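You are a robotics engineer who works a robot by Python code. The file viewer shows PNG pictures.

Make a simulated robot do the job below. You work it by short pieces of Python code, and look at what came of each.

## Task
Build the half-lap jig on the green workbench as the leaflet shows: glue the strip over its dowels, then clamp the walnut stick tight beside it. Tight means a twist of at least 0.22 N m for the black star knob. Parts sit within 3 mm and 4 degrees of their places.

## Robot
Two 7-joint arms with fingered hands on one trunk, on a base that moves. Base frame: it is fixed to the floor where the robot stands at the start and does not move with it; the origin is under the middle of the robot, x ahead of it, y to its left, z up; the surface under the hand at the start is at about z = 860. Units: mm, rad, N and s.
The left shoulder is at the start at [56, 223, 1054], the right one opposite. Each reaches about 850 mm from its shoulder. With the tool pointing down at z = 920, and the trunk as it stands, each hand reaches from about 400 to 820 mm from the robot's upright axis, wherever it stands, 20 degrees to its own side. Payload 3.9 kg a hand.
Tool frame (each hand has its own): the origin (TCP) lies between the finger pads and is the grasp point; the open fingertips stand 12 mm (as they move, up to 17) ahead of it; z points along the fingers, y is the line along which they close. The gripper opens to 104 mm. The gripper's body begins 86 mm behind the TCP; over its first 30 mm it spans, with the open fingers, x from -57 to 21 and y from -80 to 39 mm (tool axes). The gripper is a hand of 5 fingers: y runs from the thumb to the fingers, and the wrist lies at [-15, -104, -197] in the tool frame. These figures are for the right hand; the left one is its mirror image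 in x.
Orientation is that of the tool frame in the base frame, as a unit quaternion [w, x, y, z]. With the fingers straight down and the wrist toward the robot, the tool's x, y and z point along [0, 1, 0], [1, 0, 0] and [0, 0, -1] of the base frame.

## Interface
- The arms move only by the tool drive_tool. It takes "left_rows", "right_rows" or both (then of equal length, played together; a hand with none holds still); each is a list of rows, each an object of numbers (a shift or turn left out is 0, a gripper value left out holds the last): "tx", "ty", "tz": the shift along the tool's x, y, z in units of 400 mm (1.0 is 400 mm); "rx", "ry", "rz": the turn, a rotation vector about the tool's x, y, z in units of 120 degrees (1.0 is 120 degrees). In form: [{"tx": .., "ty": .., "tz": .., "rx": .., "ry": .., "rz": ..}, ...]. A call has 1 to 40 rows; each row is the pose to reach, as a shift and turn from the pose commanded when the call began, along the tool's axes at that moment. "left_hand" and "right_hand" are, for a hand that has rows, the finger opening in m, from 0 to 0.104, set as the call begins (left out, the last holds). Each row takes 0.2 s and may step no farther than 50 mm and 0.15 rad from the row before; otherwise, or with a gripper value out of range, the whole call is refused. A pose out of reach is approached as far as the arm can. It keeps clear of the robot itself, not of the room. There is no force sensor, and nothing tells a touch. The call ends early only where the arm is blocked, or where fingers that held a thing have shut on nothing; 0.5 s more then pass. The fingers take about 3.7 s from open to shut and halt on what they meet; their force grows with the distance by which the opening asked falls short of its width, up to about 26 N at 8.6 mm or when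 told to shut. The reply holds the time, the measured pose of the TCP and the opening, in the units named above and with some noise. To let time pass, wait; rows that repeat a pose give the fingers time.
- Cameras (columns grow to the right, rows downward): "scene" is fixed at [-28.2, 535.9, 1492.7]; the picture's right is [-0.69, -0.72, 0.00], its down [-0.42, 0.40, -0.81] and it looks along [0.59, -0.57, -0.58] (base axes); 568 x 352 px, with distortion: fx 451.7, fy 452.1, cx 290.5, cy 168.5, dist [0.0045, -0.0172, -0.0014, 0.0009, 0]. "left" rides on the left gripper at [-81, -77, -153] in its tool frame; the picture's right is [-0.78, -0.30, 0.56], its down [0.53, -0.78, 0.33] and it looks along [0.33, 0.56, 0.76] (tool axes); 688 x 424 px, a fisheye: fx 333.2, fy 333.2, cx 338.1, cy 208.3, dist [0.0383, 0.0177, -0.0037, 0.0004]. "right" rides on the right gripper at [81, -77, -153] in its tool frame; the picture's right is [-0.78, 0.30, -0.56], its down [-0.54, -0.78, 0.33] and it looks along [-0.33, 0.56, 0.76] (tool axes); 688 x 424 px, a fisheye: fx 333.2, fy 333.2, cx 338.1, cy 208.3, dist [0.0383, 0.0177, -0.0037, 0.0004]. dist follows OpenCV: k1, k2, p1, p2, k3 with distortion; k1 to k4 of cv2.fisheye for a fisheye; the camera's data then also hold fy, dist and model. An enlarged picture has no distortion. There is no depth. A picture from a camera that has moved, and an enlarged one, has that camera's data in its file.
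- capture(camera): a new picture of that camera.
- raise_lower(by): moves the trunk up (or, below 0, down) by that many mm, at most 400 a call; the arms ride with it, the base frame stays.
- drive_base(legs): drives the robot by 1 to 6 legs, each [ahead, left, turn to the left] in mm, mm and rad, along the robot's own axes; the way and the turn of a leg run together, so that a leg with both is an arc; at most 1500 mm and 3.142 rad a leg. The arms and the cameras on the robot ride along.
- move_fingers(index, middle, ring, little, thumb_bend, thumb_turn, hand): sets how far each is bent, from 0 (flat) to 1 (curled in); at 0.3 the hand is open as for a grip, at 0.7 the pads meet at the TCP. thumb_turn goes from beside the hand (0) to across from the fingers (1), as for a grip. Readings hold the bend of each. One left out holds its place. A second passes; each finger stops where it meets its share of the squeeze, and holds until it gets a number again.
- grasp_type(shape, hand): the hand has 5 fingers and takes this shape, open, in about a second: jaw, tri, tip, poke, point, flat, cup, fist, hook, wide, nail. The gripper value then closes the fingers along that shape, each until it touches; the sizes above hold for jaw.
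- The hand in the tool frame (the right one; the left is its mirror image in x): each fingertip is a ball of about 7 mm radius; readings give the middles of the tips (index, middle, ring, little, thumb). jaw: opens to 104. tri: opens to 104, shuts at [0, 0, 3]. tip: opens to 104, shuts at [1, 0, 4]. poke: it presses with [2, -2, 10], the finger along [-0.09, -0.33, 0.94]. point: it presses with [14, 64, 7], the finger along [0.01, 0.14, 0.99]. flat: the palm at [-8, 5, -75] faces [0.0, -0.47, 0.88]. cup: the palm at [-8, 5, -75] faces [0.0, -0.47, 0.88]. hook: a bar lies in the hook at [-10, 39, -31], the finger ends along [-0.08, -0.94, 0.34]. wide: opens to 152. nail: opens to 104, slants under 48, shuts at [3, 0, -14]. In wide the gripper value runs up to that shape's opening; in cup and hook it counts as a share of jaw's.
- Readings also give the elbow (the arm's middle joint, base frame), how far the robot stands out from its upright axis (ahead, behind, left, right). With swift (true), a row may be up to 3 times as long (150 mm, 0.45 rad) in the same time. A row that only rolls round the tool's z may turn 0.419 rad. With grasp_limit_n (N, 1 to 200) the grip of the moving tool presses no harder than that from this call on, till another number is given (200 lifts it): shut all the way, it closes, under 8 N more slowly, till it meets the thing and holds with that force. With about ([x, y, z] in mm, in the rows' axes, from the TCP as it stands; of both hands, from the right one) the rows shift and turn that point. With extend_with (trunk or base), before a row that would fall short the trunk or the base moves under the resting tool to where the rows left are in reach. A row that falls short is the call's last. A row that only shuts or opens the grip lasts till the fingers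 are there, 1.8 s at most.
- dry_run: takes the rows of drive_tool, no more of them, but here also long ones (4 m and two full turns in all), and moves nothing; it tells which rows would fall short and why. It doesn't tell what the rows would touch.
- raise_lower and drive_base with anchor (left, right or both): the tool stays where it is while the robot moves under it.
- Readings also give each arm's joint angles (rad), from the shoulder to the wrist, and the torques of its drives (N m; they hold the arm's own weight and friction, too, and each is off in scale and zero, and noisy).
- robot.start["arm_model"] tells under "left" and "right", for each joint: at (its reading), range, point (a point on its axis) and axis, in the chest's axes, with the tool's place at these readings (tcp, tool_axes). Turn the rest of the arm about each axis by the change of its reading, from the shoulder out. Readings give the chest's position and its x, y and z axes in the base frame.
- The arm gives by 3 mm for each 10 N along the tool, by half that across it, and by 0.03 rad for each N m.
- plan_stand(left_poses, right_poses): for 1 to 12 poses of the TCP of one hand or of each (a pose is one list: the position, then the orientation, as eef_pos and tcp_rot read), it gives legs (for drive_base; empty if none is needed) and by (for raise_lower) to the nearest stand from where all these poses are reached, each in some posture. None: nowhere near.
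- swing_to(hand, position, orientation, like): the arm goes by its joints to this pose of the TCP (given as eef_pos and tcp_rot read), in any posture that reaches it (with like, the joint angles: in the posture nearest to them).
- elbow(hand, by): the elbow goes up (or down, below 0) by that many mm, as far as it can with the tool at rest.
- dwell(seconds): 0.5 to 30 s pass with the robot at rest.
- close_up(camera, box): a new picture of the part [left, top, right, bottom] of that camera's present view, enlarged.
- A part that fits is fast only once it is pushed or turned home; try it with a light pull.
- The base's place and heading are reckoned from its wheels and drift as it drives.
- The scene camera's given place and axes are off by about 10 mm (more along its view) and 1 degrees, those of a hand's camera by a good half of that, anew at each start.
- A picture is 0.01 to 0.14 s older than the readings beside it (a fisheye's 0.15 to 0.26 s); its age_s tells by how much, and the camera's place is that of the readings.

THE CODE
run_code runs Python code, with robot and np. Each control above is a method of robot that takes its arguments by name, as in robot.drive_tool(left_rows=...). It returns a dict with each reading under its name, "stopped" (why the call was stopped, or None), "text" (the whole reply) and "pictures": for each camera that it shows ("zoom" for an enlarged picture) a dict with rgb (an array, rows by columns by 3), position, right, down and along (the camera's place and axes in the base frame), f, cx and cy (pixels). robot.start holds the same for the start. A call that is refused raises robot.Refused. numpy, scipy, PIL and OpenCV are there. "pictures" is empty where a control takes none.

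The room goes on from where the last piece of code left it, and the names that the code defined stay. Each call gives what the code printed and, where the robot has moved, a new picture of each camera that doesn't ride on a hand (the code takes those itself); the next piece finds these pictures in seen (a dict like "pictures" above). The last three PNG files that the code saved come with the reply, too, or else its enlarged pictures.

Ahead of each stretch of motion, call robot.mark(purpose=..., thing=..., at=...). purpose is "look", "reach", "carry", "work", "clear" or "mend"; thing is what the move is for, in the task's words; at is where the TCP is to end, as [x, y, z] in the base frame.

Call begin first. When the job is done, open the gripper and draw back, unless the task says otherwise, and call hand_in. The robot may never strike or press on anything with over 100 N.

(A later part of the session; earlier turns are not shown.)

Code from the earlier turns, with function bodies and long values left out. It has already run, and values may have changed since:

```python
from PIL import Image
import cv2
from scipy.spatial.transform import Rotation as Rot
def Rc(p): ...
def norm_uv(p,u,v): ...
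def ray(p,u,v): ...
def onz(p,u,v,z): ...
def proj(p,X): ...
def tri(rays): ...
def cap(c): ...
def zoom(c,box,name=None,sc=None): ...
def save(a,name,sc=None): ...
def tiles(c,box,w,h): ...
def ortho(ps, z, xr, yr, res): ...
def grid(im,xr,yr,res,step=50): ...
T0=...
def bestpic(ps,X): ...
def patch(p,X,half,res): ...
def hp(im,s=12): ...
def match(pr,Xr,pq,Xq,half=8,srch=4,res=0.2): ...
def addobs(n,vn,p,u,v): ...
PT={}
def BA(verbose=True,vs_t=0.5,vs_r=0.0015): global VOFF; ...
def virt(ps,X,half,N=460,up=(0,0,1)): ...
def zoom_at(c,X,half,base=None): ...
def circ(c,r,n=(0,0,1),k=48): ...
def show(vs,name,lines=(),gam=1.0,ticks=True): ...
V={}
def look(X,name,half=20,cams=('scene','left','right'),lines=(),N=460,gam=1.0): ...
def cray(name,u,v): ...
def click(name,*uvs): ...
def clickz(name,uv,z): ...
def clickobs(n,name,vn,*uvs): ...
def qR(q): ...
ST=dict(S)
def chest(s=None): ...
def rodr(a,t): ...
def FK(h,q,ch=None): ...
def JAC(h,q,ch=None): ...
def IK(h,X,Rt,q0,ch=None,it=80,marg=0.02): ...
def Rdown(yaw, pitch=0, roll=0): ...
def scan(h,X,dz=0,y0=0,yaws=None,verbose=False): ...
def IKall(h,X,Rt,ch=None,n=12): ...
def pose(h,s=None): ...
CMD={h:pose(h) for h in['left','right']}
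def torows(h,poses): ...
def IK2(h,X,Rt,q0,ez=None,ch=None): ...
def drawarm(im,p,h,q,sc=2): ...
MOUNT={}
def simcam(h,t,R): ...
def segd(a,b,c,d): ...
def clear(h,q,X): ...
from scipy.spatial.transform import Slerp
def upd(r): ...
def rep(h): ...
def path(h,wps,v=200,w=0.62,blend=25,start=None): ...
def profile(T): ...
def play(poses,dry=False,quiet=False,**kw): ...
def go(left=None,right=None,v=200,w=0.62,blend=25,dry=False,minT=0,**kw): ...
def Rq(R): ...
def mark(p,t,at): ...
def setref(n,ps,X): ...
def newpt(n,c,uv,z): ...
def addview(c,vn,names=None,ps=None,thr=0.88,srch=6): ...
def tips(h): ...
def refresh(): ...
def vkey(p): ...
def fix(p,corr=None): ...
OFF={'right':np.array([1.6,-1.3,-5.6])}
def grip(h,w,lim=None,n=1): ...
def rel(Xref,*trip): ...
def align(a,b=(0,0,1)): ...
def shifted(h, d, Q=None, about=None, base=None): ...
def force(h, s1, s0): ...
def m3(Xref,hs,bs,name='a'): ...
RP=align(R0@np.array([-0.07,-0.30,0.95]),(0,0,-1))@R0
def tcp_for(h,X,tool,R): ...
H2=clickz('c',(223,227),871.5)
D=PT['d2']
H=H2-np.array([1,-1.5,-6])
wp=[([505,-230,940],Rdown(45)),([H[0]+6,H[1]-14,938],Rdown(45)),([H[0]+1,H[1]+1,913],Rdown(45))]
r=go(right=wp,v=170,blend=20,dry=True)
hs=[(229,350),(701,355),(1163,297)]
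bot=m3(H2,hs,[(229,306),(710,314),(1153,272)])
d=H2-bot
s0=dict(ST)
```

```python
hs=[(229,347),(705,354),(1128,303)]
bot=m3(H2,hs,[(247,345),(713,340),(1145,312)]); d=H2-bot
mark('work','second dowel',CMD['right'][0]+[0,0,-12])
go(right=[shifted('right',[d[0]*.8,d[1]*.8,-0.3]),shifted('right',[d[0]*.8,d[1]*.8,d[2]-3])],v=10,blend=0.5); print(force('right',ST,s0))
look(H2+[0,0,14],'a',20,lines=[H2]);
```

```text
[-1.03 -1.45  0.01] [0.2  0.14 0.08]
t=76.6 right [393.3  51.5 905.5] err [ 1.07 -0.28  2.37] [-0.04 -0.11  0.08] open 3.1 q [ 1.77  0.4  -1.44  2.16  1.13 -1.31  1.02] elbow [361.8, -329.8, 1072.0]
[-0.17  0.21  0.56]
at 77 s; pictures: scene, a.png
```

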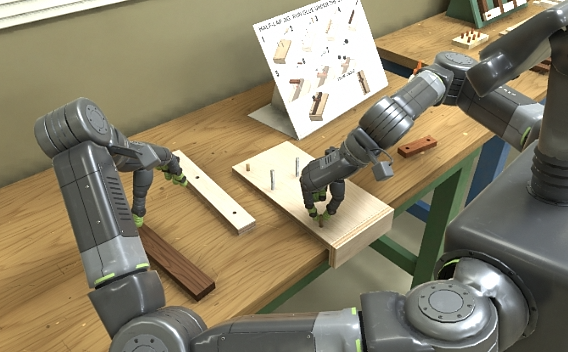

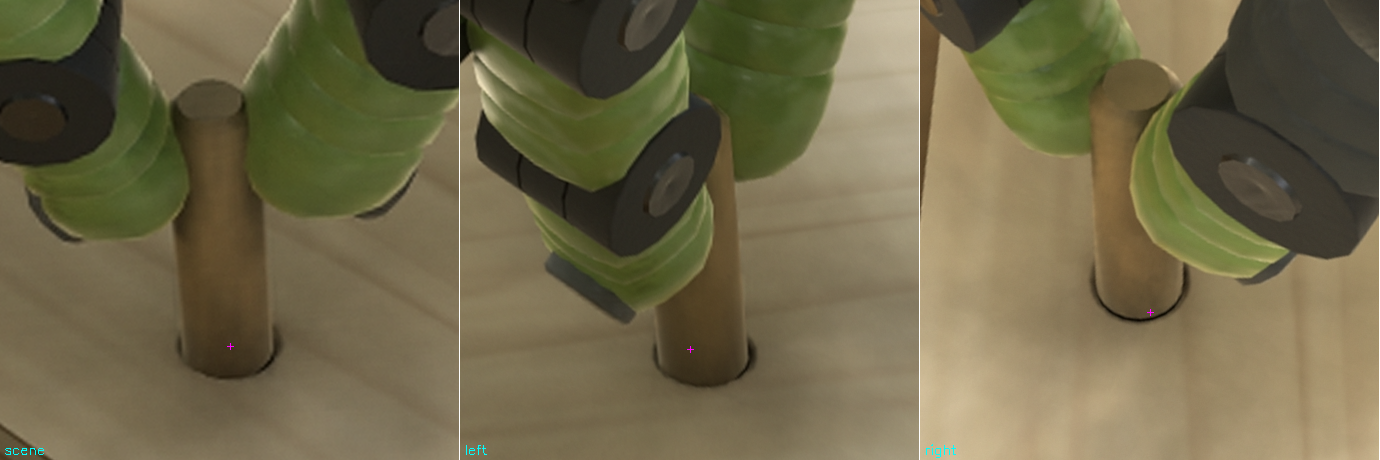

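```python
go(right=[shifted('right',[-0.7,-0.4,-9])],v=16); print(force('right',ST,s0))
look(H2+[0,0,14],'a',20,lines=[H2+[0,0,z] for z in(0,18,23)]);
```

```text
t=77.9 right [392.2  51.2 894.6] err [ 0.67 -0.18  0.47] [-0.04 -0.11  0.08] open 4.0 q [ 1.75  0.4  -1.45  2.17  1.11 -1.31  1.03] elbow [366.4, -332.7, 1066.2]
[0.63 0.69 1.09]
at 78 s; pictures: scene, a.png
```

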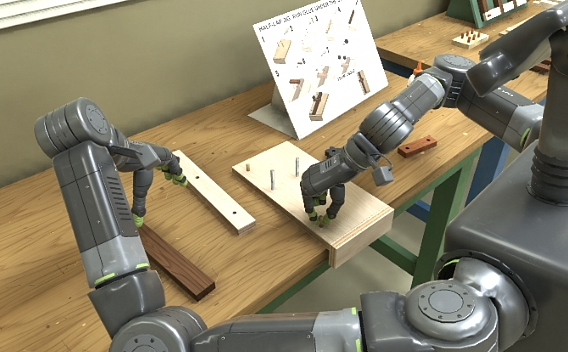

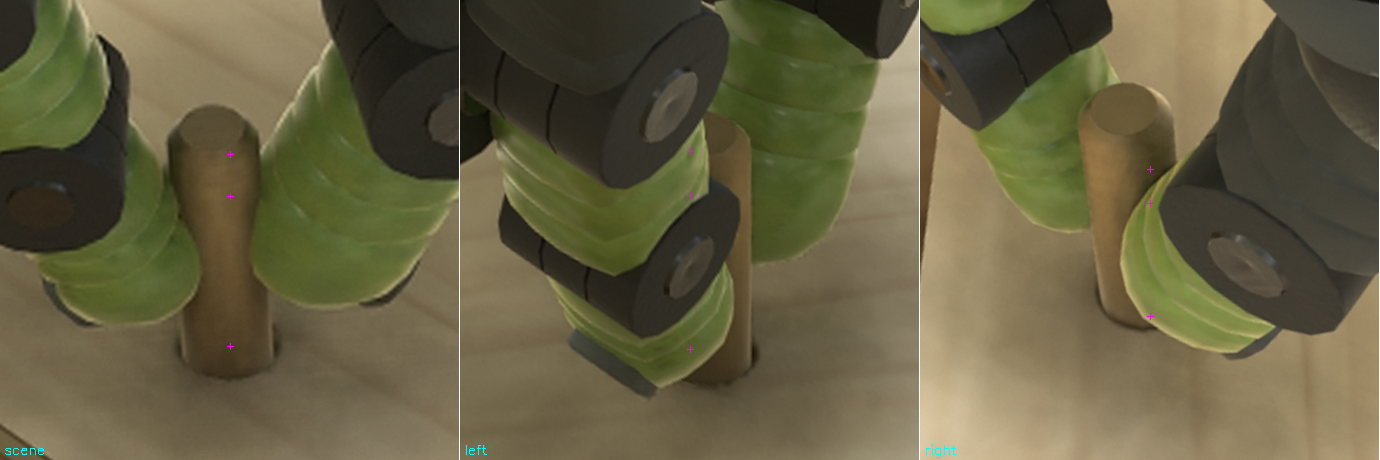

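```python
hs=[(229,347),(705,354),(1143,290)]
top=m3(H2,hs,[(212,126),(708,135),(1126,109)]); d=(H2-top)*0.45
go(right=[shifted('right',[d[0],d[1],-4.5])],v=8,right_hand=0,grasp_limit_n=14); print(force('right',ST,s0),ST['right_fingertips'])
look(H2+[0,0,14],'a',20,lines=[H2+[0,0,z] for z in(0,18,23)]);
```

```text
[ 0.38  1.5  26.92] [0.32 0.31 0.18]
t=78.9 right [391.5  51.1 890.3] err [0.14 0.39 0.67] [-0.04 -0.11  0.08] open 1.9 q [ 1.74  0.41 -1.46  2.17  1.09 -1.3   1.03] elbow [362.8, -333.2, 1059.5]
[1.15 1.45 2.28] [[1.2, 7.4, 4.8], [-8.4, -2.5, -59.3], [-25.4, -4.1, -65.2], [-37.9, -4.5, -69.9], [-0.8, -10.2, 2.2]]
at 79 s; pictures: scene, a.png
```

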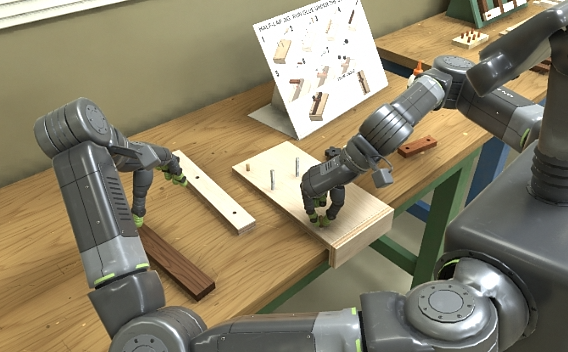

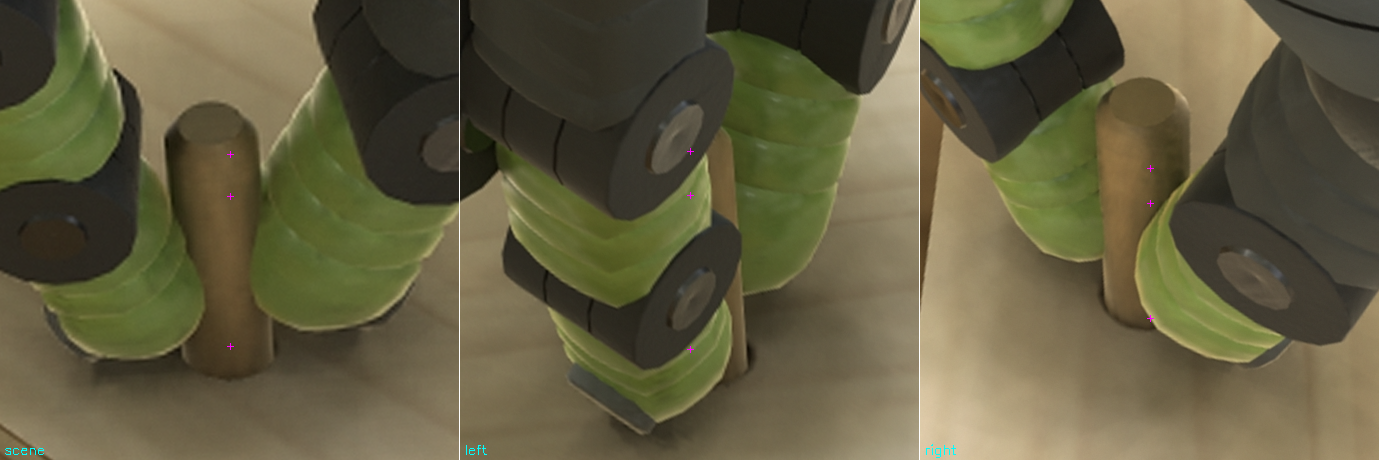

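```python
grip('right',0.024,200)
x=CMD['right'][0]
go(right=[(x+[0,0,20],Rdown(45)),([x[0]+0.5,x[1]-1.5,927],RP)],v=80,blend=8)
upd(robot.grasp_type(shape='poke',hand='right')); print(ST['right_fingertips'])
OFF['right']=np.array([-1,-1.5,-7.0])
X=tcp_for('right',H2+[0.5,0.8,26.5+7+3],[2.4,1.2,3.0],RP)-[0.6,0.2,0]
go(right=[(X,RP)],v=30); print(ST['right_fingertips']); s0=dict(ST)
look(H2+[0,0,20],'a',25,lines=[H2+[0,0,z] for z in(0,18)]+[tips('right')[0]+OFF['right']]);
```

```text
t=80.4 right [392.1  51.4 891.4] err [0.74 0.69 1.77] [-0.04 -0.11  0.08] open 30.3 q [ 1.74  0.41 -1.46  2.17  1.1  -1.3   1.03] elbow [362.8, -333.2, 1059.5]
[[-0.2, 24.2, 4.3], [-8.7, -4.6, -46.8], [-24.6, -7.1, -56.0], [-35.8, -8.0, -62.4], [-0.1, -19.5, 3.3]] [0.56, 0.93, 0.95, 0.96, 0.61, 1.0]
t=82.0 right [392.6  49.3 926.8] err [ 0.74  0.09 -0.2 ] [-0.01  0.3   0.06] open 24.3 q [ 1.68  0.56 -1.4   2.35  0.84 -1.16  1.15] elbow [342.9, -381.6, 1043.2]
[[1.3, 3.3, 4.1], [-8.5, -2.7, -41.3], [-25.9, -7.3, -52.8], [-39.2, -9.4, -55.4], [13.3, 0.2, -36.7]]
t=84.7 right [392.7  48.1 917. ] err [ 0.76  0.06 -0.33] [-0.02  0.28  0.16] open 0.0 q [ 1.65  0.56 -1.41  2.35  0.8  -1.16  1.15] elbow [343.3, -381.3, 1034.5]
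[[1.4, 1.5, 3.2], [-9.0, -4.0, -46.7], [-24.5, -6.8, -54.2], [-37.5, -7.9, -62.1], [6.3, -2.9, -40.8]]
at 85 s; pictures: scene, a.png
```

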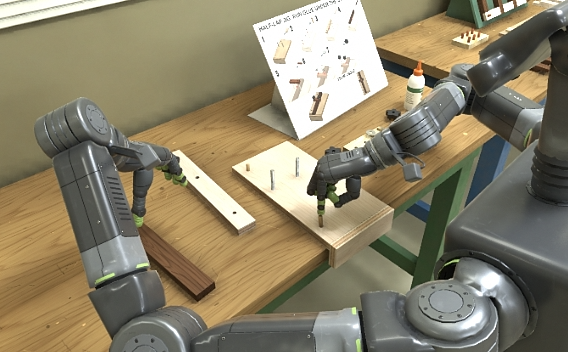

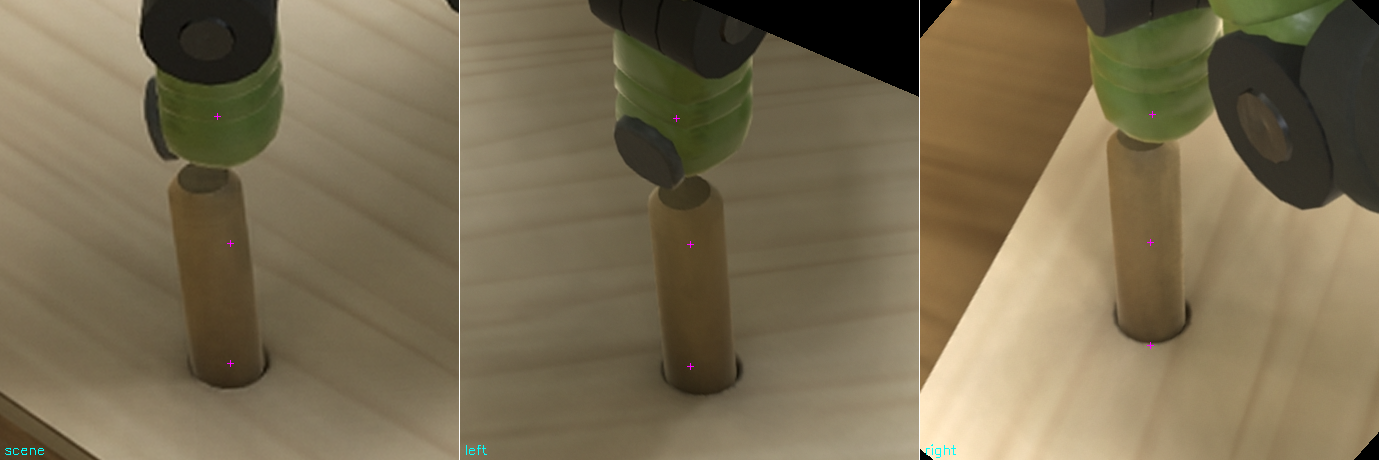

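```python
hs=[(228,364),(702,371),(1152,313)]
top=m3(H2,hs,[(203,178),(684,192),(1142,133)]); a=m3(H2,hs,[(220,107),(686,113),(1156,77)])
d1=top+[-0.3,-0.3,5.5]-a; d2=np.r_[(H2-a)[:2]-[0.5,0.5],d1[2]-3.5]; print(d1,d2)
go(right=[shifted('right',d1+[0,0,1.5]),shifted('right',d1-[0,0,1]),shifted('right',d2),shifted('right',d2+[0,0,-3])],v=12,blend=1); print(force('right',ST,s0),ST['right_fingertips'][0])
look(H2+[0,0,16],'a',22,lines=[H2+[0,0,z] for z in(0,18)]);
```

```text
[ 2.16  1.51 27.53] [0.13 0.27 0.39]
[ 1.46 -0.34 36.86] [0.22 0.3  0.48]
[ 0.4   1.54 -3.82] [-1.96 -0.16 -7.32]
t=86.5 right [390.7  47.5 908.8] err [ 0.72 -0.38  1.8 ] [-0.02  0.28  0.16] open 0.0 q [ 1.63  0.57 -1.42  2.36  0.77 -1.15  1.16] elbow [342.4, -383.2, 1027.7]
[1.31 1.87 4.11] [3.2, -1.4, 3.1]
at 87 s; pictures: scene, a.png
```

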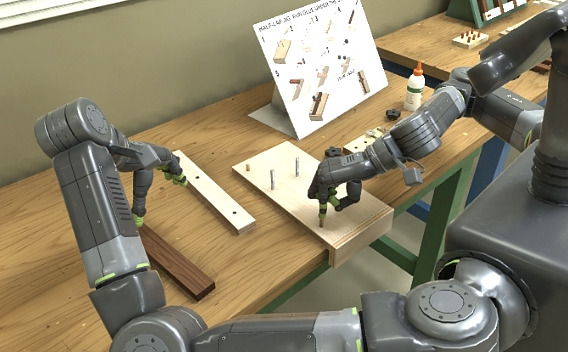

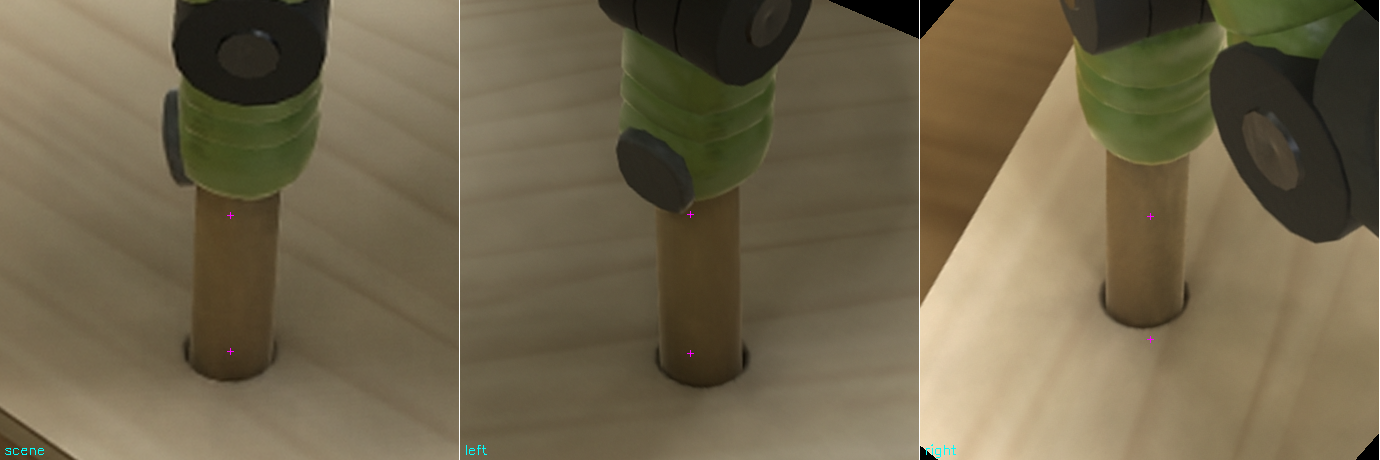

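```python
go(right=[shifted('right',[0.6,0.7,-11])],v=14); print(force('right',ST,s0),ST['right_fingertips'][0])
look(H2+[0,0,16],'a',22,lines=[H2+[0,0,z] for z in(0,18,23)]);
```

```text
t=88.3 right [390.9  49.  905.8] err [0.32 0.42 9.8 ] [ 0.39 -0.27  0.19] open 0.0 q [ 1.61  0.57 -1.43  2.36  0.74 -1.14  1.15] elbow [340.8, -383.2, 1022.4]
[ 0.93  0.67 14.88] [2.0, 1.8, 3.6]
at 88 s; pictures: scene, a.png
```

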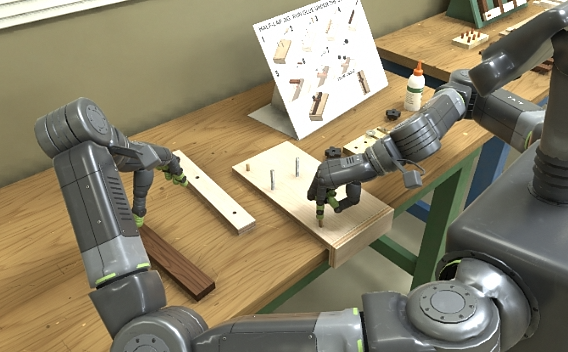

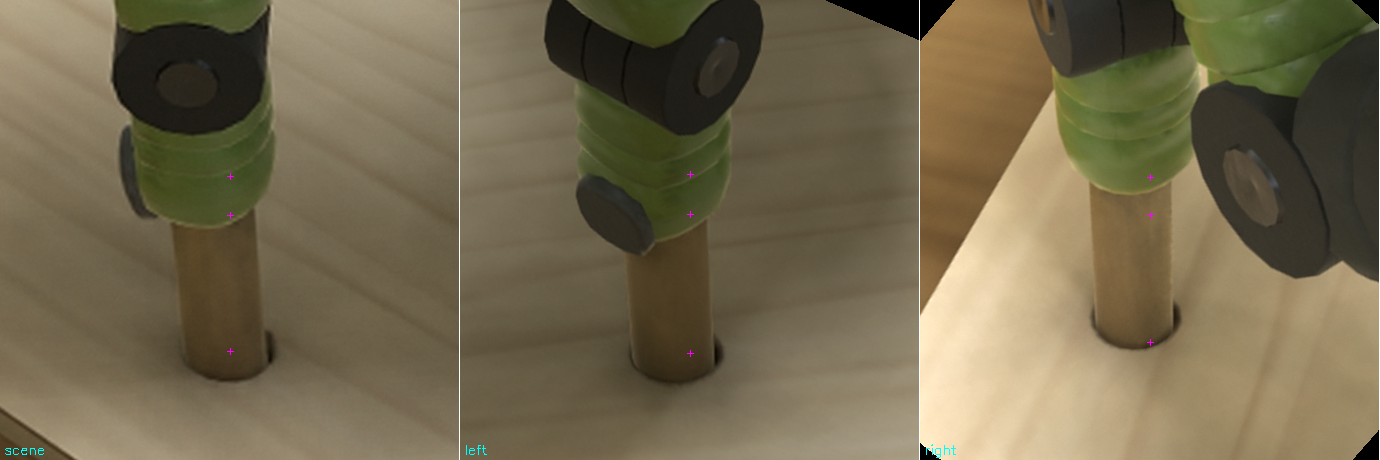

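```python
go(right=[shifted('right',[-0.8,-0.4,-9])],v=14); print(force('right',ST,s0),ST['right_fingertips'][0])
look(H2+[0,0,16],'a',22,lines=[H2+[0,0,z] for z in(0,18,23)]);
```

```text
t=89.9 right [391.   48.2 899.9] err [ 1.22  0.02 12.9 ] [ 0.72 -0.65  0.16] open 0.0 q [ 1.59  0.57 -1.44  2.37  0.7  -1.14  1.16] elbow [340.1, -384.0, 1017.5]
[ 4.19  3.03 19.72] [2.1, 3.2, 4.8]
at 90 s; pictures: scene, a.png
```

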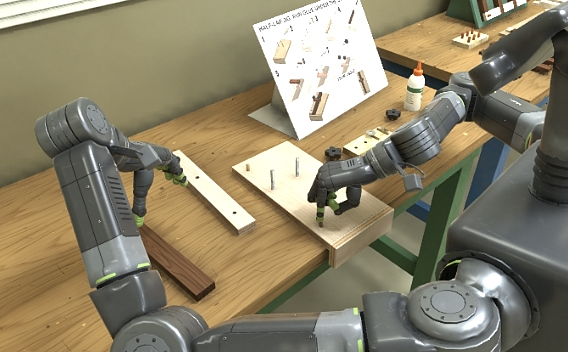

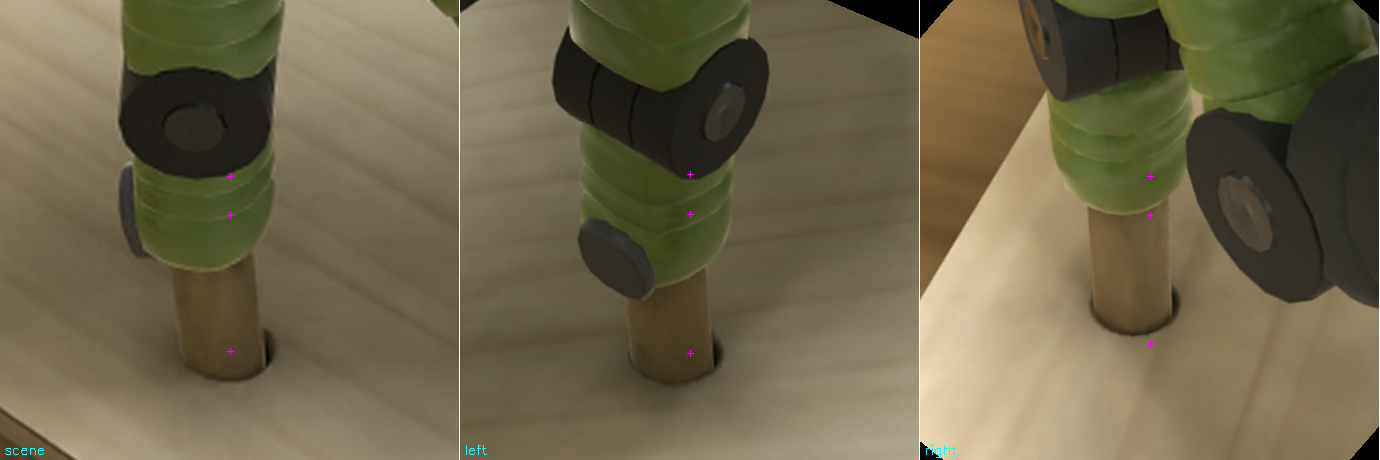

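```python
p,m=bestpic(T0['left'],PT['h2']); q=virt(p,PT['h2'],7,600); 
g=q['rgb'].astype(float); q2=dict(q); q2['rgb']=np.clip((cv2.GaussianBlur(g,(0,0),3)-20)*3,0,255).astype(np.uint8)
show([q2,q2],'b',[]); im=np.array(Image.open('b.png'))
show([q2],'c',[circ(PT['h2']-[0,0,z],4.25) for z in (0,12,15)]); im[:,600:]=np.array(Image.open('c.png')); save(im,'b')
```

```text
at 90 s; pictures: c.png, b.png
```

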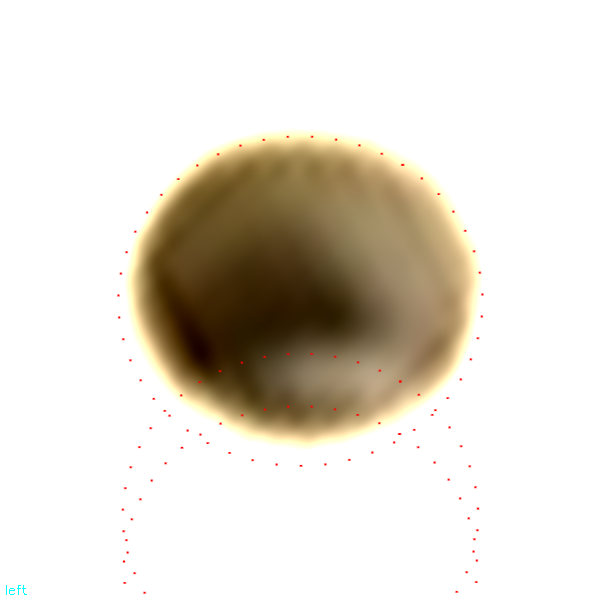

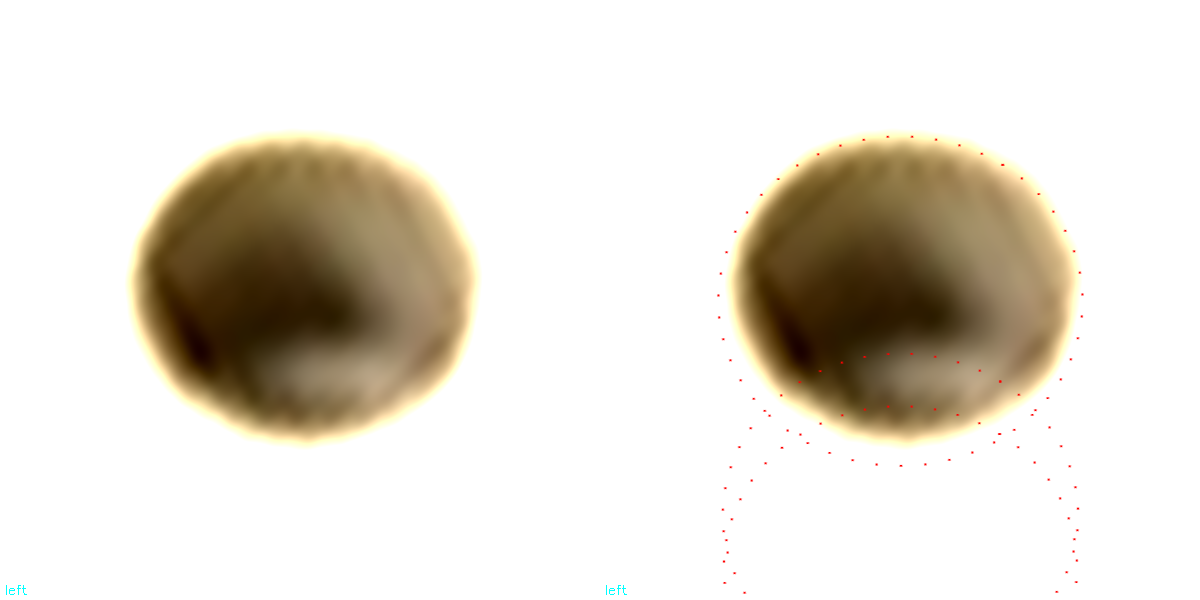

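```python
go(right=[shifted('right',[-1.3,-0.7,2]),shifted('right',[-1.3,-0.7,12])],v=14,blend=1); print(force('right',ST,s0),ST['right_fingertips'][0])
look(H2+[0,0,16],'a',22,lines=[H2+[0,0,z] for z in(0,18,23)]);
```

```text
t=91.6 right [389.8  47.6 901.5] err [1.32 0.12 2.5 ] [ 0.1  -0.01  0.13] open 0.0 q [ 1.61  0.57 -1.44  2.37  0.73 -1.15  1.17] elbow [341.8, -381.5, 1023.8]
[3.51 2.36 4.73] [1.9, 1.2, 2.8]
at 92 s; pictures: scene, a.png
```

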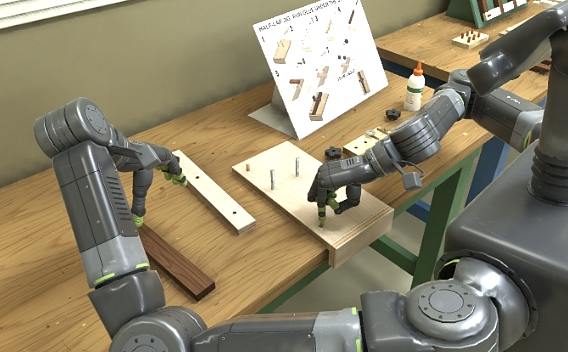

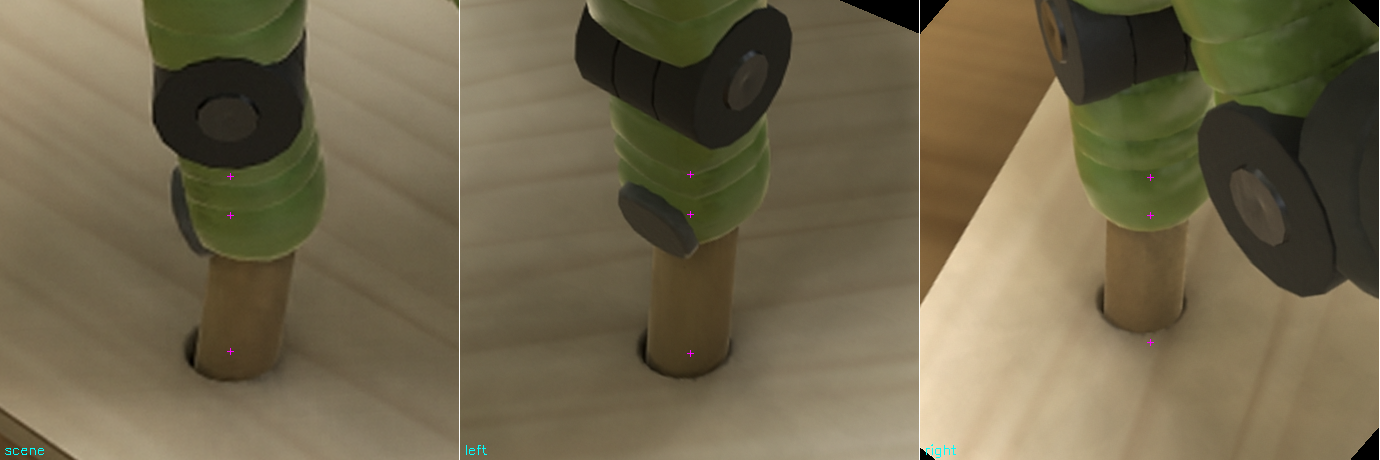

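```python
go(right=[shifted('right',[1.1,0.9,2.5]),shifted('right',[1.1,0.9,14])],v=14,blend=0.5); print(force('right',ST,s0),ST['right_fingertips'][0])
look(H2+[0,0,16],'a',22,lines=[H2+[0,0,z] for z in(0,18)]);
```

```text
t=93.7 right [388.1  49.  912.5] err [-1.48  0.62 -0.5 ] [-0.1   0.09  0.02] open 0.0 q [ 1.64  0.56 -1.42  2.36  0.78 -1.16  1.16] elbow [343.7, -381.9, 1032.9]
[ 0.7   0.34 -0.26] [3.0, 0.0, 4.1]
at 94 s; pictures: scene, a.png
```

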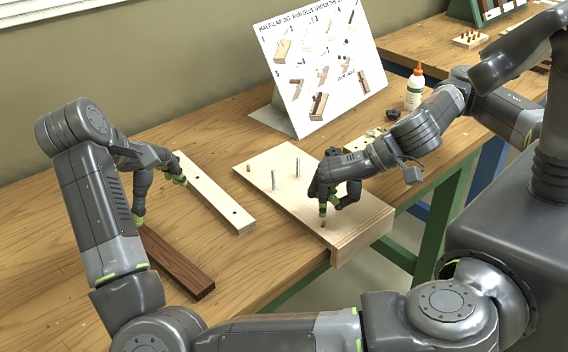

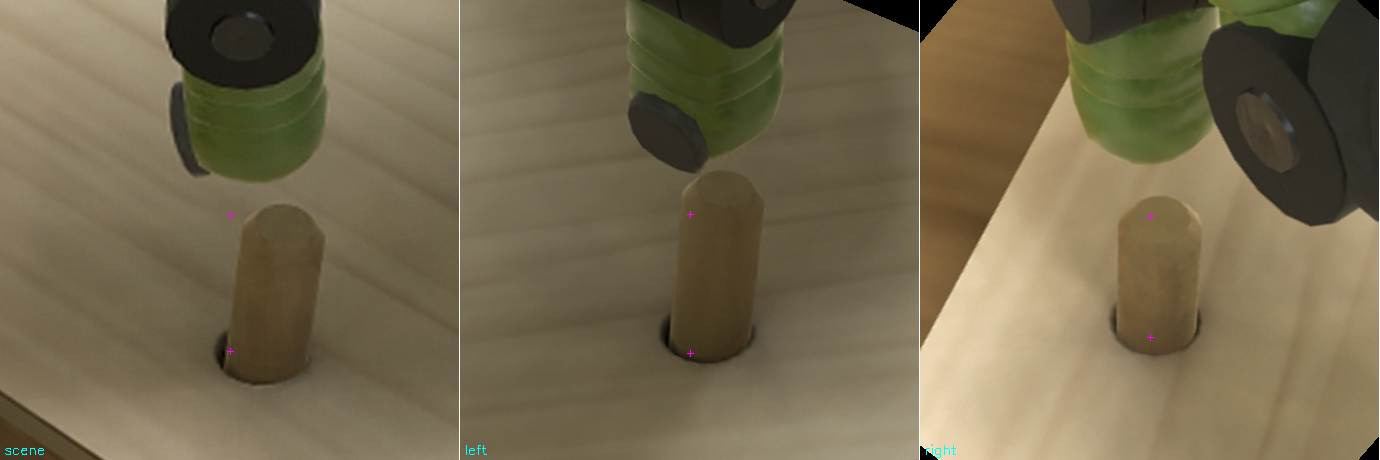

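```python
H2=clickz('a',(262,355),871.5); print(H2)
hs=[(262,355),(707,331),(1156,322)]
top=m3(H2,hs,[(285,224),(724,189),(1160,220)]); a=m3(H2,hs,[(256,115),(706,92),(1145,90)])
u=(H2-top)*[1,1,0]; off=np.linalg.norm(u); u/=off; print(u,off)
tg=top-u*13.5+[0,0,-3]
mark('mend','second dowel',CMD['right'][0]+tg-a)
go(right=[shifted('right',(tg-a)*[1,1,0.1]),shifted('right',tg-a),shifted('right',tg-a+2*u)],v=25,blend=3)
look(H2+[0,0,12],'a',22,lines=[H2+[0,0,z] for z in(0,18)]);
```

```text
[387.86  47.69 871.5 ]
[-1.88 -1.   17.41] [0.29 0.16 0.17]
[ 0.33  0.99 31.52] [0.42 0.3  0.19]
[ 0.88  0.47 -0.  ] 2.132497299344775
t=95.8 right [376.9  41.7 895.7] err [-0.32  0.72 -0.18] [-0.01  0.3   0.06] open 0.0 q [ 1.59  0.59 -1.44  2.41  0.71 -1.17  1.18] elbow [338.1, -385.3, 1015.7]
at 96 s; pictures: scene, a.png
```

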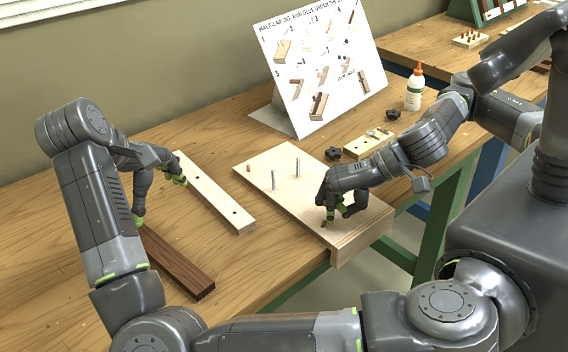

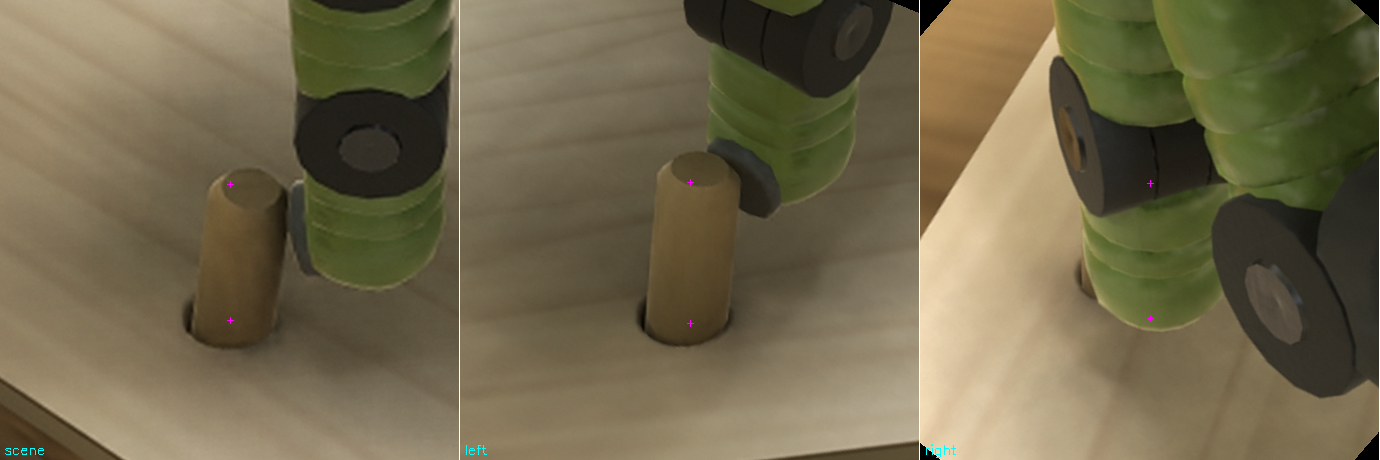

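```python
go(right=[shifted('right',2.5*u)],v=8)
look(H2+[0,0,12],'a',22,cams=('scene','left'),lines=[H2+[0,0,z] for z in(0,18)]);
```

```text
t=96.6 right [380.8  43.4 895.6] err [ 1.38  1.24 -0.28] [-0.01  0.3   0.06] open 0.0 q [ 1.59  0.58 -1.44  2.4   0.72 -1.17  1.17] elbow [336.8, -387.8, 1017.5]
at 97 s; pictures: scene, a.png
```

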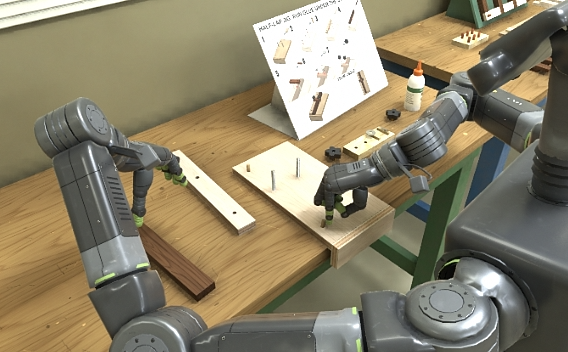

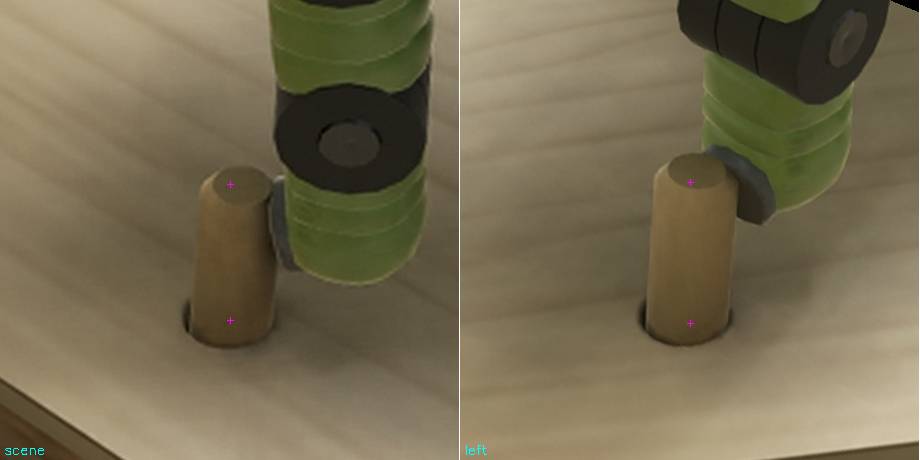

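```python
go(right=[shifted('right',[1.5,0.4,0])],v=8)
look(H2+[0,0,12],'a',22,cams=('scene','left'),lines=[H2+[0,0,z] for z in(0,18)]);
B=np.array([548,-510,854.])
V['b']=[virt(T0['scene'],B+[0,0,75],85,680),virt(T0['right'],B+[0,0,55],85,680)]; show(V['b'],'b',[B])
```

```text
t=97.1 right [380.6  42.6 896. ] err [-0.32  0.04  0.12] [-0.01  0.3   0.06] open 0.0 q [ 1.59  0.58 -1.44  2.4   0.72 -1.17  1.17] elbow [335.4, -387.4, 1014.9]
at 97 s; pictures: scene, a.png, b.png
```

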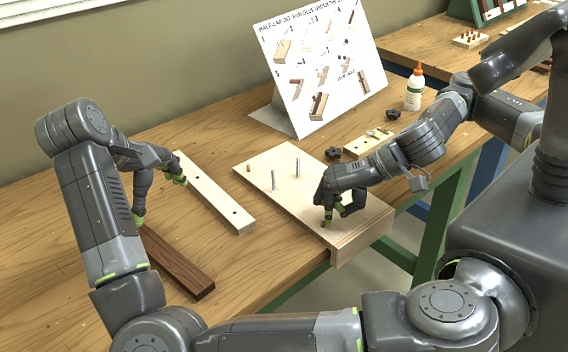

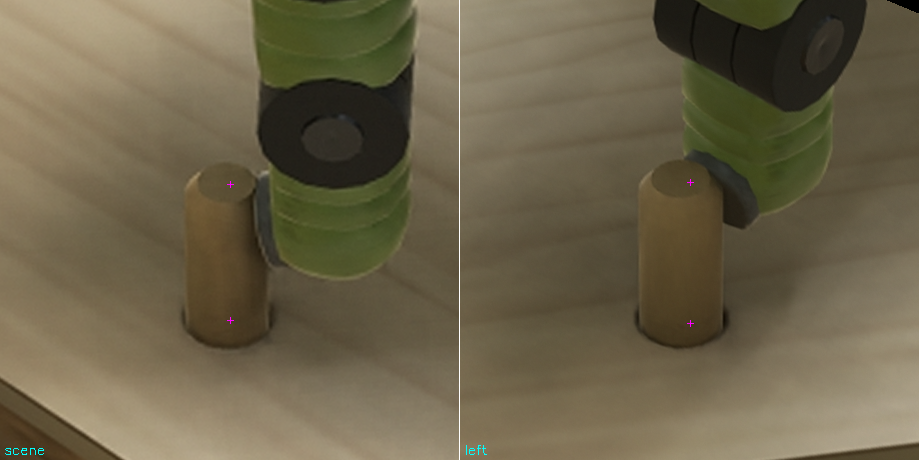

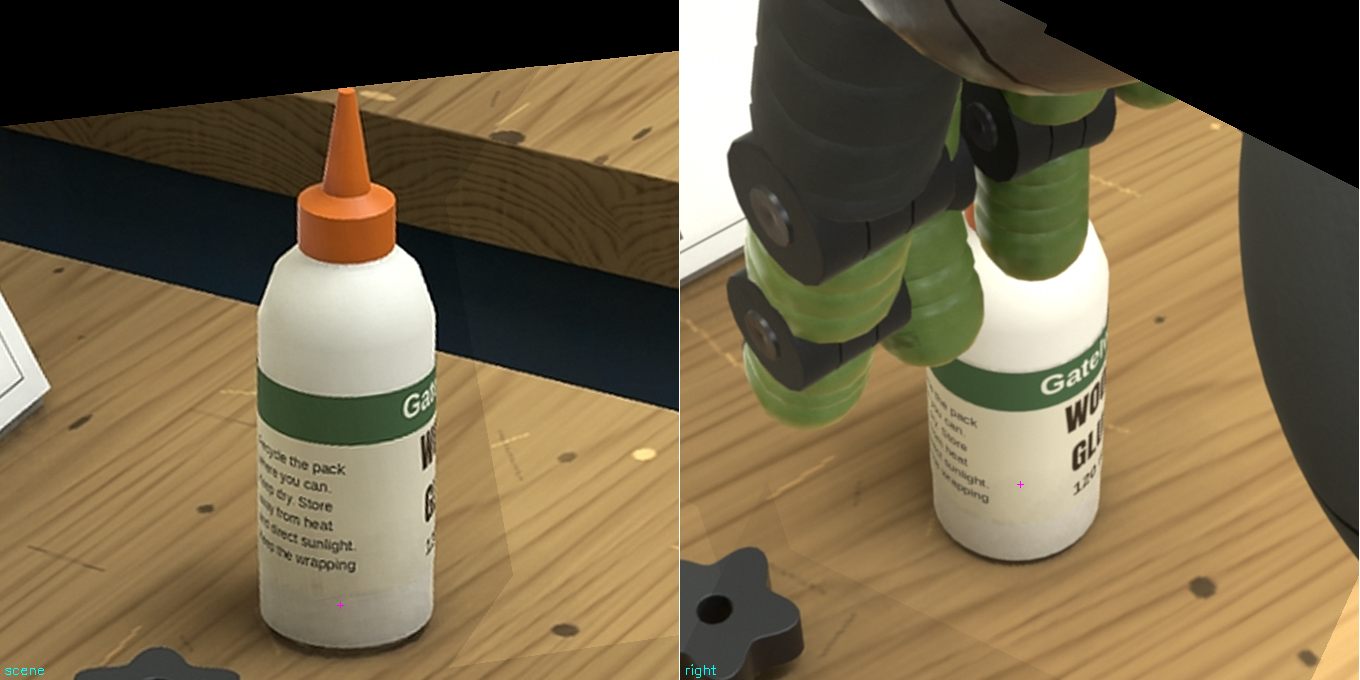

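```python
B,e=click('b',(346.5,605),(1017,497)); print(B,e); B[2]=854
o,d=cray('b',346,89); s=((B-o)[:2]@d[:2])/(d[:2]@d[:2]); print('tip',o+s*d)
def Rside(head,pitch=0):
    R=np.array([[0,0,1],[0,-1,0],[1,0,0.]]).T
    return Rot.from_euler('ZY',[head,pitch],degrees=True).as_matrix()@R
def Rpour(head,pitch=37):
    R=np.array([[0,0,-1],[0,1,0],[1,0,0.]]).T
    return Rot.from_euler('ZY',[head,pitch],degrees=True).as_matrix()@R
def track(h,poses,q=None,every=3,tipv=None):
    q=np.array(ST[h+'_joint angles'] if q is None else q)
    for i,(t,R) in enumerate(poses):
        q,e,pts=IK(h,np.array(t),R,q,it=14)
        if i%every==0 or i==len(poses)-1: print(i,np.round(t),q,round(e,1),'elb',pts[3].round(),'wr',pts[5].round(),'cam',(t+R@MOUNT[h][0]).round(),'' if tipv is None else ((t+R@tipv).round(),round(R[2,0],2)))
    return q
def samp(h,wp,start=None,**k):
    f,T=path(h,wp,start=start,**k); return [f(s) for s in profile(T)]
RB=Rside(15,3); G=B+[0,0,68]-np.array([1.7,0,-4.5])
x=CMD['right'][0]
wp1=[(x+[-6,-3,45],RP),([440,-250,1010],Slerp([0,1],Rot.from_matrix([RP,RB]))(0.5).as_matrix()),(G-RB[:,2]*95+[0,0,45],RB),(G-RB[:,2]*45+[0,0,6],RB)]
ps=samp('right',wp1); q=track('right',ps); robot_r=play({'right':ps},dry=True)
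q,e,pts=IK2('right',G,RB,q); print('grasp',q,e,pts[3],pts[5]); qg=q
TIP=np.array([78,0,0.])
for head in(20,35,50):
  for x_ in(372,500,650):
    R=Rpour(head); 
    for q0 in ([1.6,0.5,-1.4,1.8,1.2,-0.8,-1.2],[1.6,0.5,-1.4,1.8,1.2,-0.8,2.2]):
        q,e,pts=IK2('right',np.array([x_,48,883])-R@TIP,R,q0); print(head,x_,q,round(e,1),pts[3].round(),pts[5].round())
```

```text
[ 542.9  -504.72  857.58] [0.36471910540837205, 0.36471910540840224]
tip [ 543.34 -504.48  999.74]
0 [378.  41. 917.] [ 1.63  0.59 -1.4   2.41  0.78 -1.19  1.17] 0.0 elb [ 340. -386. 1030.] wr [ 285.  -91. 1072.] cam [ 243.    9. 1046.] 
3 [392. -36. 959.] [ 1.53  0.92 -1.19  2.49  0.87 -1.04  1.18] 14.7 elb [ 266. -472. 1021.] wr [ 290. -178. 1090.] cam [ 248.  -69. 1078.] 
6 [ 413. -132.  982.] [ 1.13  1.37 -0.85  2.49  0.86 -0.63  1.26] 25.2 elb [ 131. -539. 1022.] wr [ 287. -284. 1071.] cam [ 260. -159. 1089.] 
9 [ 435. -228. 1005.] [ 1.11  1.75 -1.03  2.49  0.02 -0.35  2.29] 12.1 elb [  30. -546. 1089.] wr [ 258. -351. 1050.] cam [ 273. -244. 1102.] 
12 [ 442. -321. 1001.] [ 1.8   1.91 -1.8   2.47 -0.27 -0.42  2.66] 0.0 elb [ -34. -536. 1046.] wr [ 231. -391. 1016.] cam [ 276. -323. 1092.] 
15 [ 446. -413.  990.] [ 2.29  2.12 -2.2   2.36 -0.09 -0.42  2.55] 0.0 elb [ -69. -510.  964.] wr [ 223. -432.  988.] cam [ 278. -399. 1078.] 
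18 [ 449. -505.  979.] [ 2.53  2.24 -2.3   2.23  0.1  -0.51  2.5 ] 0.0 elb [ -68. -488.  910.] wr [ 228. -470.  973.] cam [ 285. -475. 1069.] 
21 [ 498. -516.  935.] [ 2.58  2.05 -2.55  2.09 -0.26 -0.59  2.98] 6.8 elb [ -23. -518.  941.] wr [ 276. -471.  938.] cam [ 335. -482. 1025.] 
right hand would fall short: row 4, 5, 6, 7, 8, 9, 10, 11, 12, 13, 14, 15, 16, 17, 18, 19, 20, 21, 22 (row 4: joint 4 at its end (1 is at the shoulder); short by 32.0 mm and 0.105 rad; another posture of the arm reaches the last pose; with extend_with the robot looks for a place from which the rows are in reach)
grasp [ 2.55  1.86 -2.56  2.03 -0.11 -0.63  2.99] 31.268958518342696 [  13.34 -538.67  985.3 ] [ 307.76 -471.75  958.77]
20 372 [ 1.52  0.55 -1.28  2.32  0.88 -0.97 -0.38] 0.0 [ 340. -377. 1001.] [ 312.  -85. 1076.]
20 372 [ 1.91  0.59 -1.66  2.32  0.79 -0.71 -0.06] 0.0 [ 337. -386. 1103.] [ 312.  -85. 1076.]
20 500 [ 1.55  0.51 -1.28  1.87  1.2  -0.76 -0.84] 0.0 [ 348. -366. 1009.] [ 440.  -85. 1076.]
20 500 [ 2.07  0.5  -1.92  1.87  1.24 -0.29 -0.51] 0.0 [ 339. -361. 1149.] [ 440.  -85. 1076.]
20 650 [ 1.65  0.29 -1.34  1.15  1.78 -0.7  -1.56] 0.0 [ 376. -295. 1034.] [ 590.  -85. 1076.]
20 650 [ 1.93  0.28 -1.86  1.15 -0.71  0.45  1.31] 0.0 [ 372. -292. 1112.] [ 590.  -85. 1076.]
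35 372 [ 1.39  0.55 -1.13  2.21  1.24 -0.9  -0.89] 0.0 [ 331. -378.  967.] [ 349.  -96. 1076.]
35 372 [ 1.18  0.68 -1.54  2.4   2.85  0.58  2.99] 121.8 [ 284. -413.  916.] [ 266. -111.  933.]
35 500 [ 1.49  0.48 -1.19  1.73  1.62 -0.81 -1.39] 0.0 [ 349. -357.  992.] [ 477.  -96. 1076.]
35 500 [ 1.24  0.62 -1.42  1.93  2.85  0.11  2.99] 137.7 [ 303. -397.  928.] [ 409. -113.  919.]
35 650 [ 1.65  0.2  -1.28  0.91  2.11 -0.94 -2.04] 0.0 [ 381. -268. 1033.] [ 627.  -96. 1076.]
35 650 [ 1.42  0.31 -1.39  1.02  2.85 -0.6   2.99] 139.5 [ 361. -303.  962.] [ 604. -125.  932.]
50 372 [ 1.33  0.51 -1.04  2.08  1.61 -0.96 -1.35] 0.0 [ 331. -367.  950.] [ 387.  -97. 1076.]
50 372 [ 1.36  0.76 -1.65  2.27  2.85  0.11  2.99] 129.7 [ 290. -434.  964.] [ 319. -134.  932.]
50 500 [ 1.47  0.42 -1.12  1.57  1.92 -1.   -1.81] 0.0 [ 355. -338.  984.] [ 515.  -97. 1076.]
50 500 [ 1.45  0.62 -1.56  1.71  2.85 -0.4   2.99] 138.7 [ 324. -395.  979.] [ 476. -136.  938.]
50 650 [ 1.61 -0.02 -0.88  0.49  1.9  -1.37 -2.37] 0.0 [ 383. -199. 1029.] [ 665.  -97. 1076.]
50 650 [ 1.62 -0.12 -1.56  0.04  2.85 -1.46  2.99] 115.4 [ 378. -162. 1020.] [ 678. -133.  987.]
at 97 s; pictures: scene
```

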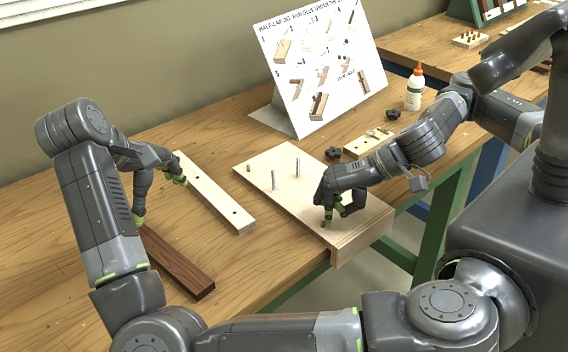

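```python
B=np.array([543.1,-504.6,854.]); G=B+[0,0,68]-np.array([1.7,0,-4.5])
for th in(15,30,45,60):
    for ez,q0 in((880,[0.6,0.9,-0.6,1.9,0.6,-0.5,1.5]),(950,[0.6,1.2,-0.6,1.9,0.6,-0.5,1.5])):
        q,e,pts=IK2('right',G,Rside(th,3),q0,ez); print(th,q,round(e,1),pts[3].round(),pts[5].round())
for th in(15,30,45):
    RB=Rside(th,3); sl=Slerp([0,1],Rot.from_matrix([RP,RB]))
    wp1=[(x+[-4,-3,40],RP),([490,-200,1030],sl(0.3).as_matrix()),(G-RB[:,2]*30+[0,0,170],sl(0.9).as_matrix()),(G-RB[:,2]*15+[0,0,40],RB),(G,RB)]
    ps=samp('right',wp1); print(th,len(ps)); play({'right':ps},dry=True)
    if th==30: track('right',ps)
```

```text
15 [-0.07  0.88  0.31  1.98 -0.12 -0.6   2.56] 0.0 [  29. -478.  854.] [ 323. -455.  922.]
15 [-0.13  1.01  0.27  1.98 -0.24 -0.62  2.8 ] 0.0 [  26. -502.  888.] [ 323. -455.  922.]
30 [-0.15  0.97  0.41  1.84  0.5  -0.25  2.05] 0.0 [  18. -496.  880.] [ 318. -513.  922.]
30 [ 1.89  1.67 -2.16  1.84  2.2   0.48  0.85] 0.0 [  42. -549. 1043.] [ 318. -513.  922.]
45 [ 1.8   1.64 -2.07  1.63  1.17  0.41  1.88] 0.0 [  52. -549. 1047.] [ 328. -571.  922.]
45 [ 1.74  1.64 -2.01  1.63  1.18  0.41  1.87] 0.0 [  53. -549. 1048.] [ 328. -571.  922.]
60 [ 0.03  1.31  0.04  1.35 -0.1   0.63  2.92] 0.0 [  66. -538.  971.] [ 352. -624.  922.]
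60 [ 0.04  1.4  -0.09  1.35  0.15  0.63  2.75] 0.0 [  70. -544.  997.] [ 352. -624.  922.]
15 24
every row is in reach
30 24
every row is in reach
0 [379.  41. 917.] [ 1.63  0.59 -1.4   2.41  0.78 -1.18  1.17] 0.0 elb [ 339. -386. 1030.] wr [ 286.  -91. 1072.] cam [ 244.    8. 1046.] 
3 [416. -43. 968.] [ 1.61  0.95 -1.23  2.44  0.96 -0.98  1.08] 0.0 elb [ 261. -478. 1037.] wr [ 306. -185. 1102.] cam [ 277.  -78. 1092.] 
6 [ 462. -141. 1007.] [ 1.53  1.29 -1.12  2.32  1.21 -0.68  0.91] 0.0 elb [ 164. -531. 1044.] wr [ 331. -288. 1113.] cam [ 319. -179. 1125.] 
9 [ 493. -238. 1038.] [ 1.45  1.53 -1.08  2.18  1.49 -0.43  0.78] 0.0 elb [  90. -548. 1057.] wr [ 336. -380. 1112.] cam [ 344. -275. 1149.] 
12 [ 501. -333. 1058.] [ 1.41  1.73 -1.14  2.1   1.77 -0.19  0.74] 0.0 elb [  28. -547. 1075.] wr [ 315. -452. 1097.] cam [ 345. -366. 1160.] 
15 [ 508. -428. 1079.] [ 1.53  1.81 -1.3   1.98  1.91 -0.1   0.84] 0.0 elb [  -0. -544. 1074.] wr [ 300. -510. 1090.] cam [ 347. -453. 1174.] 
18 [ 516. -515. 1089.] [ 1.    1.91 -0.96  1.86  1.92  0.12  1.23] 0.0 elb [  -5. -536. 1127.] wr [ 295. -551. 1087.] cam [ 351. -531. 1181.] 
21 [ 527. -513.  980.] [ 0.66  1.81 -0.96  1.9   2.18  0.52  1.05] 0.0 elb [  37. -543. 1117.] wr [ 304. -524.  975.] cam [ 361. -523. 1070.] 
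23 [ 541. -505.  926.] [ 0.6   1.67 -0.97  1.84  2.16  0.59  1.  ] 0.0 elb [  60. -549. 1077.] wr [ 318. -513.  922.] cam [ 375. -514. 1017.] 
45 23
every row is in reach
at 97 s; pictures: scene
```

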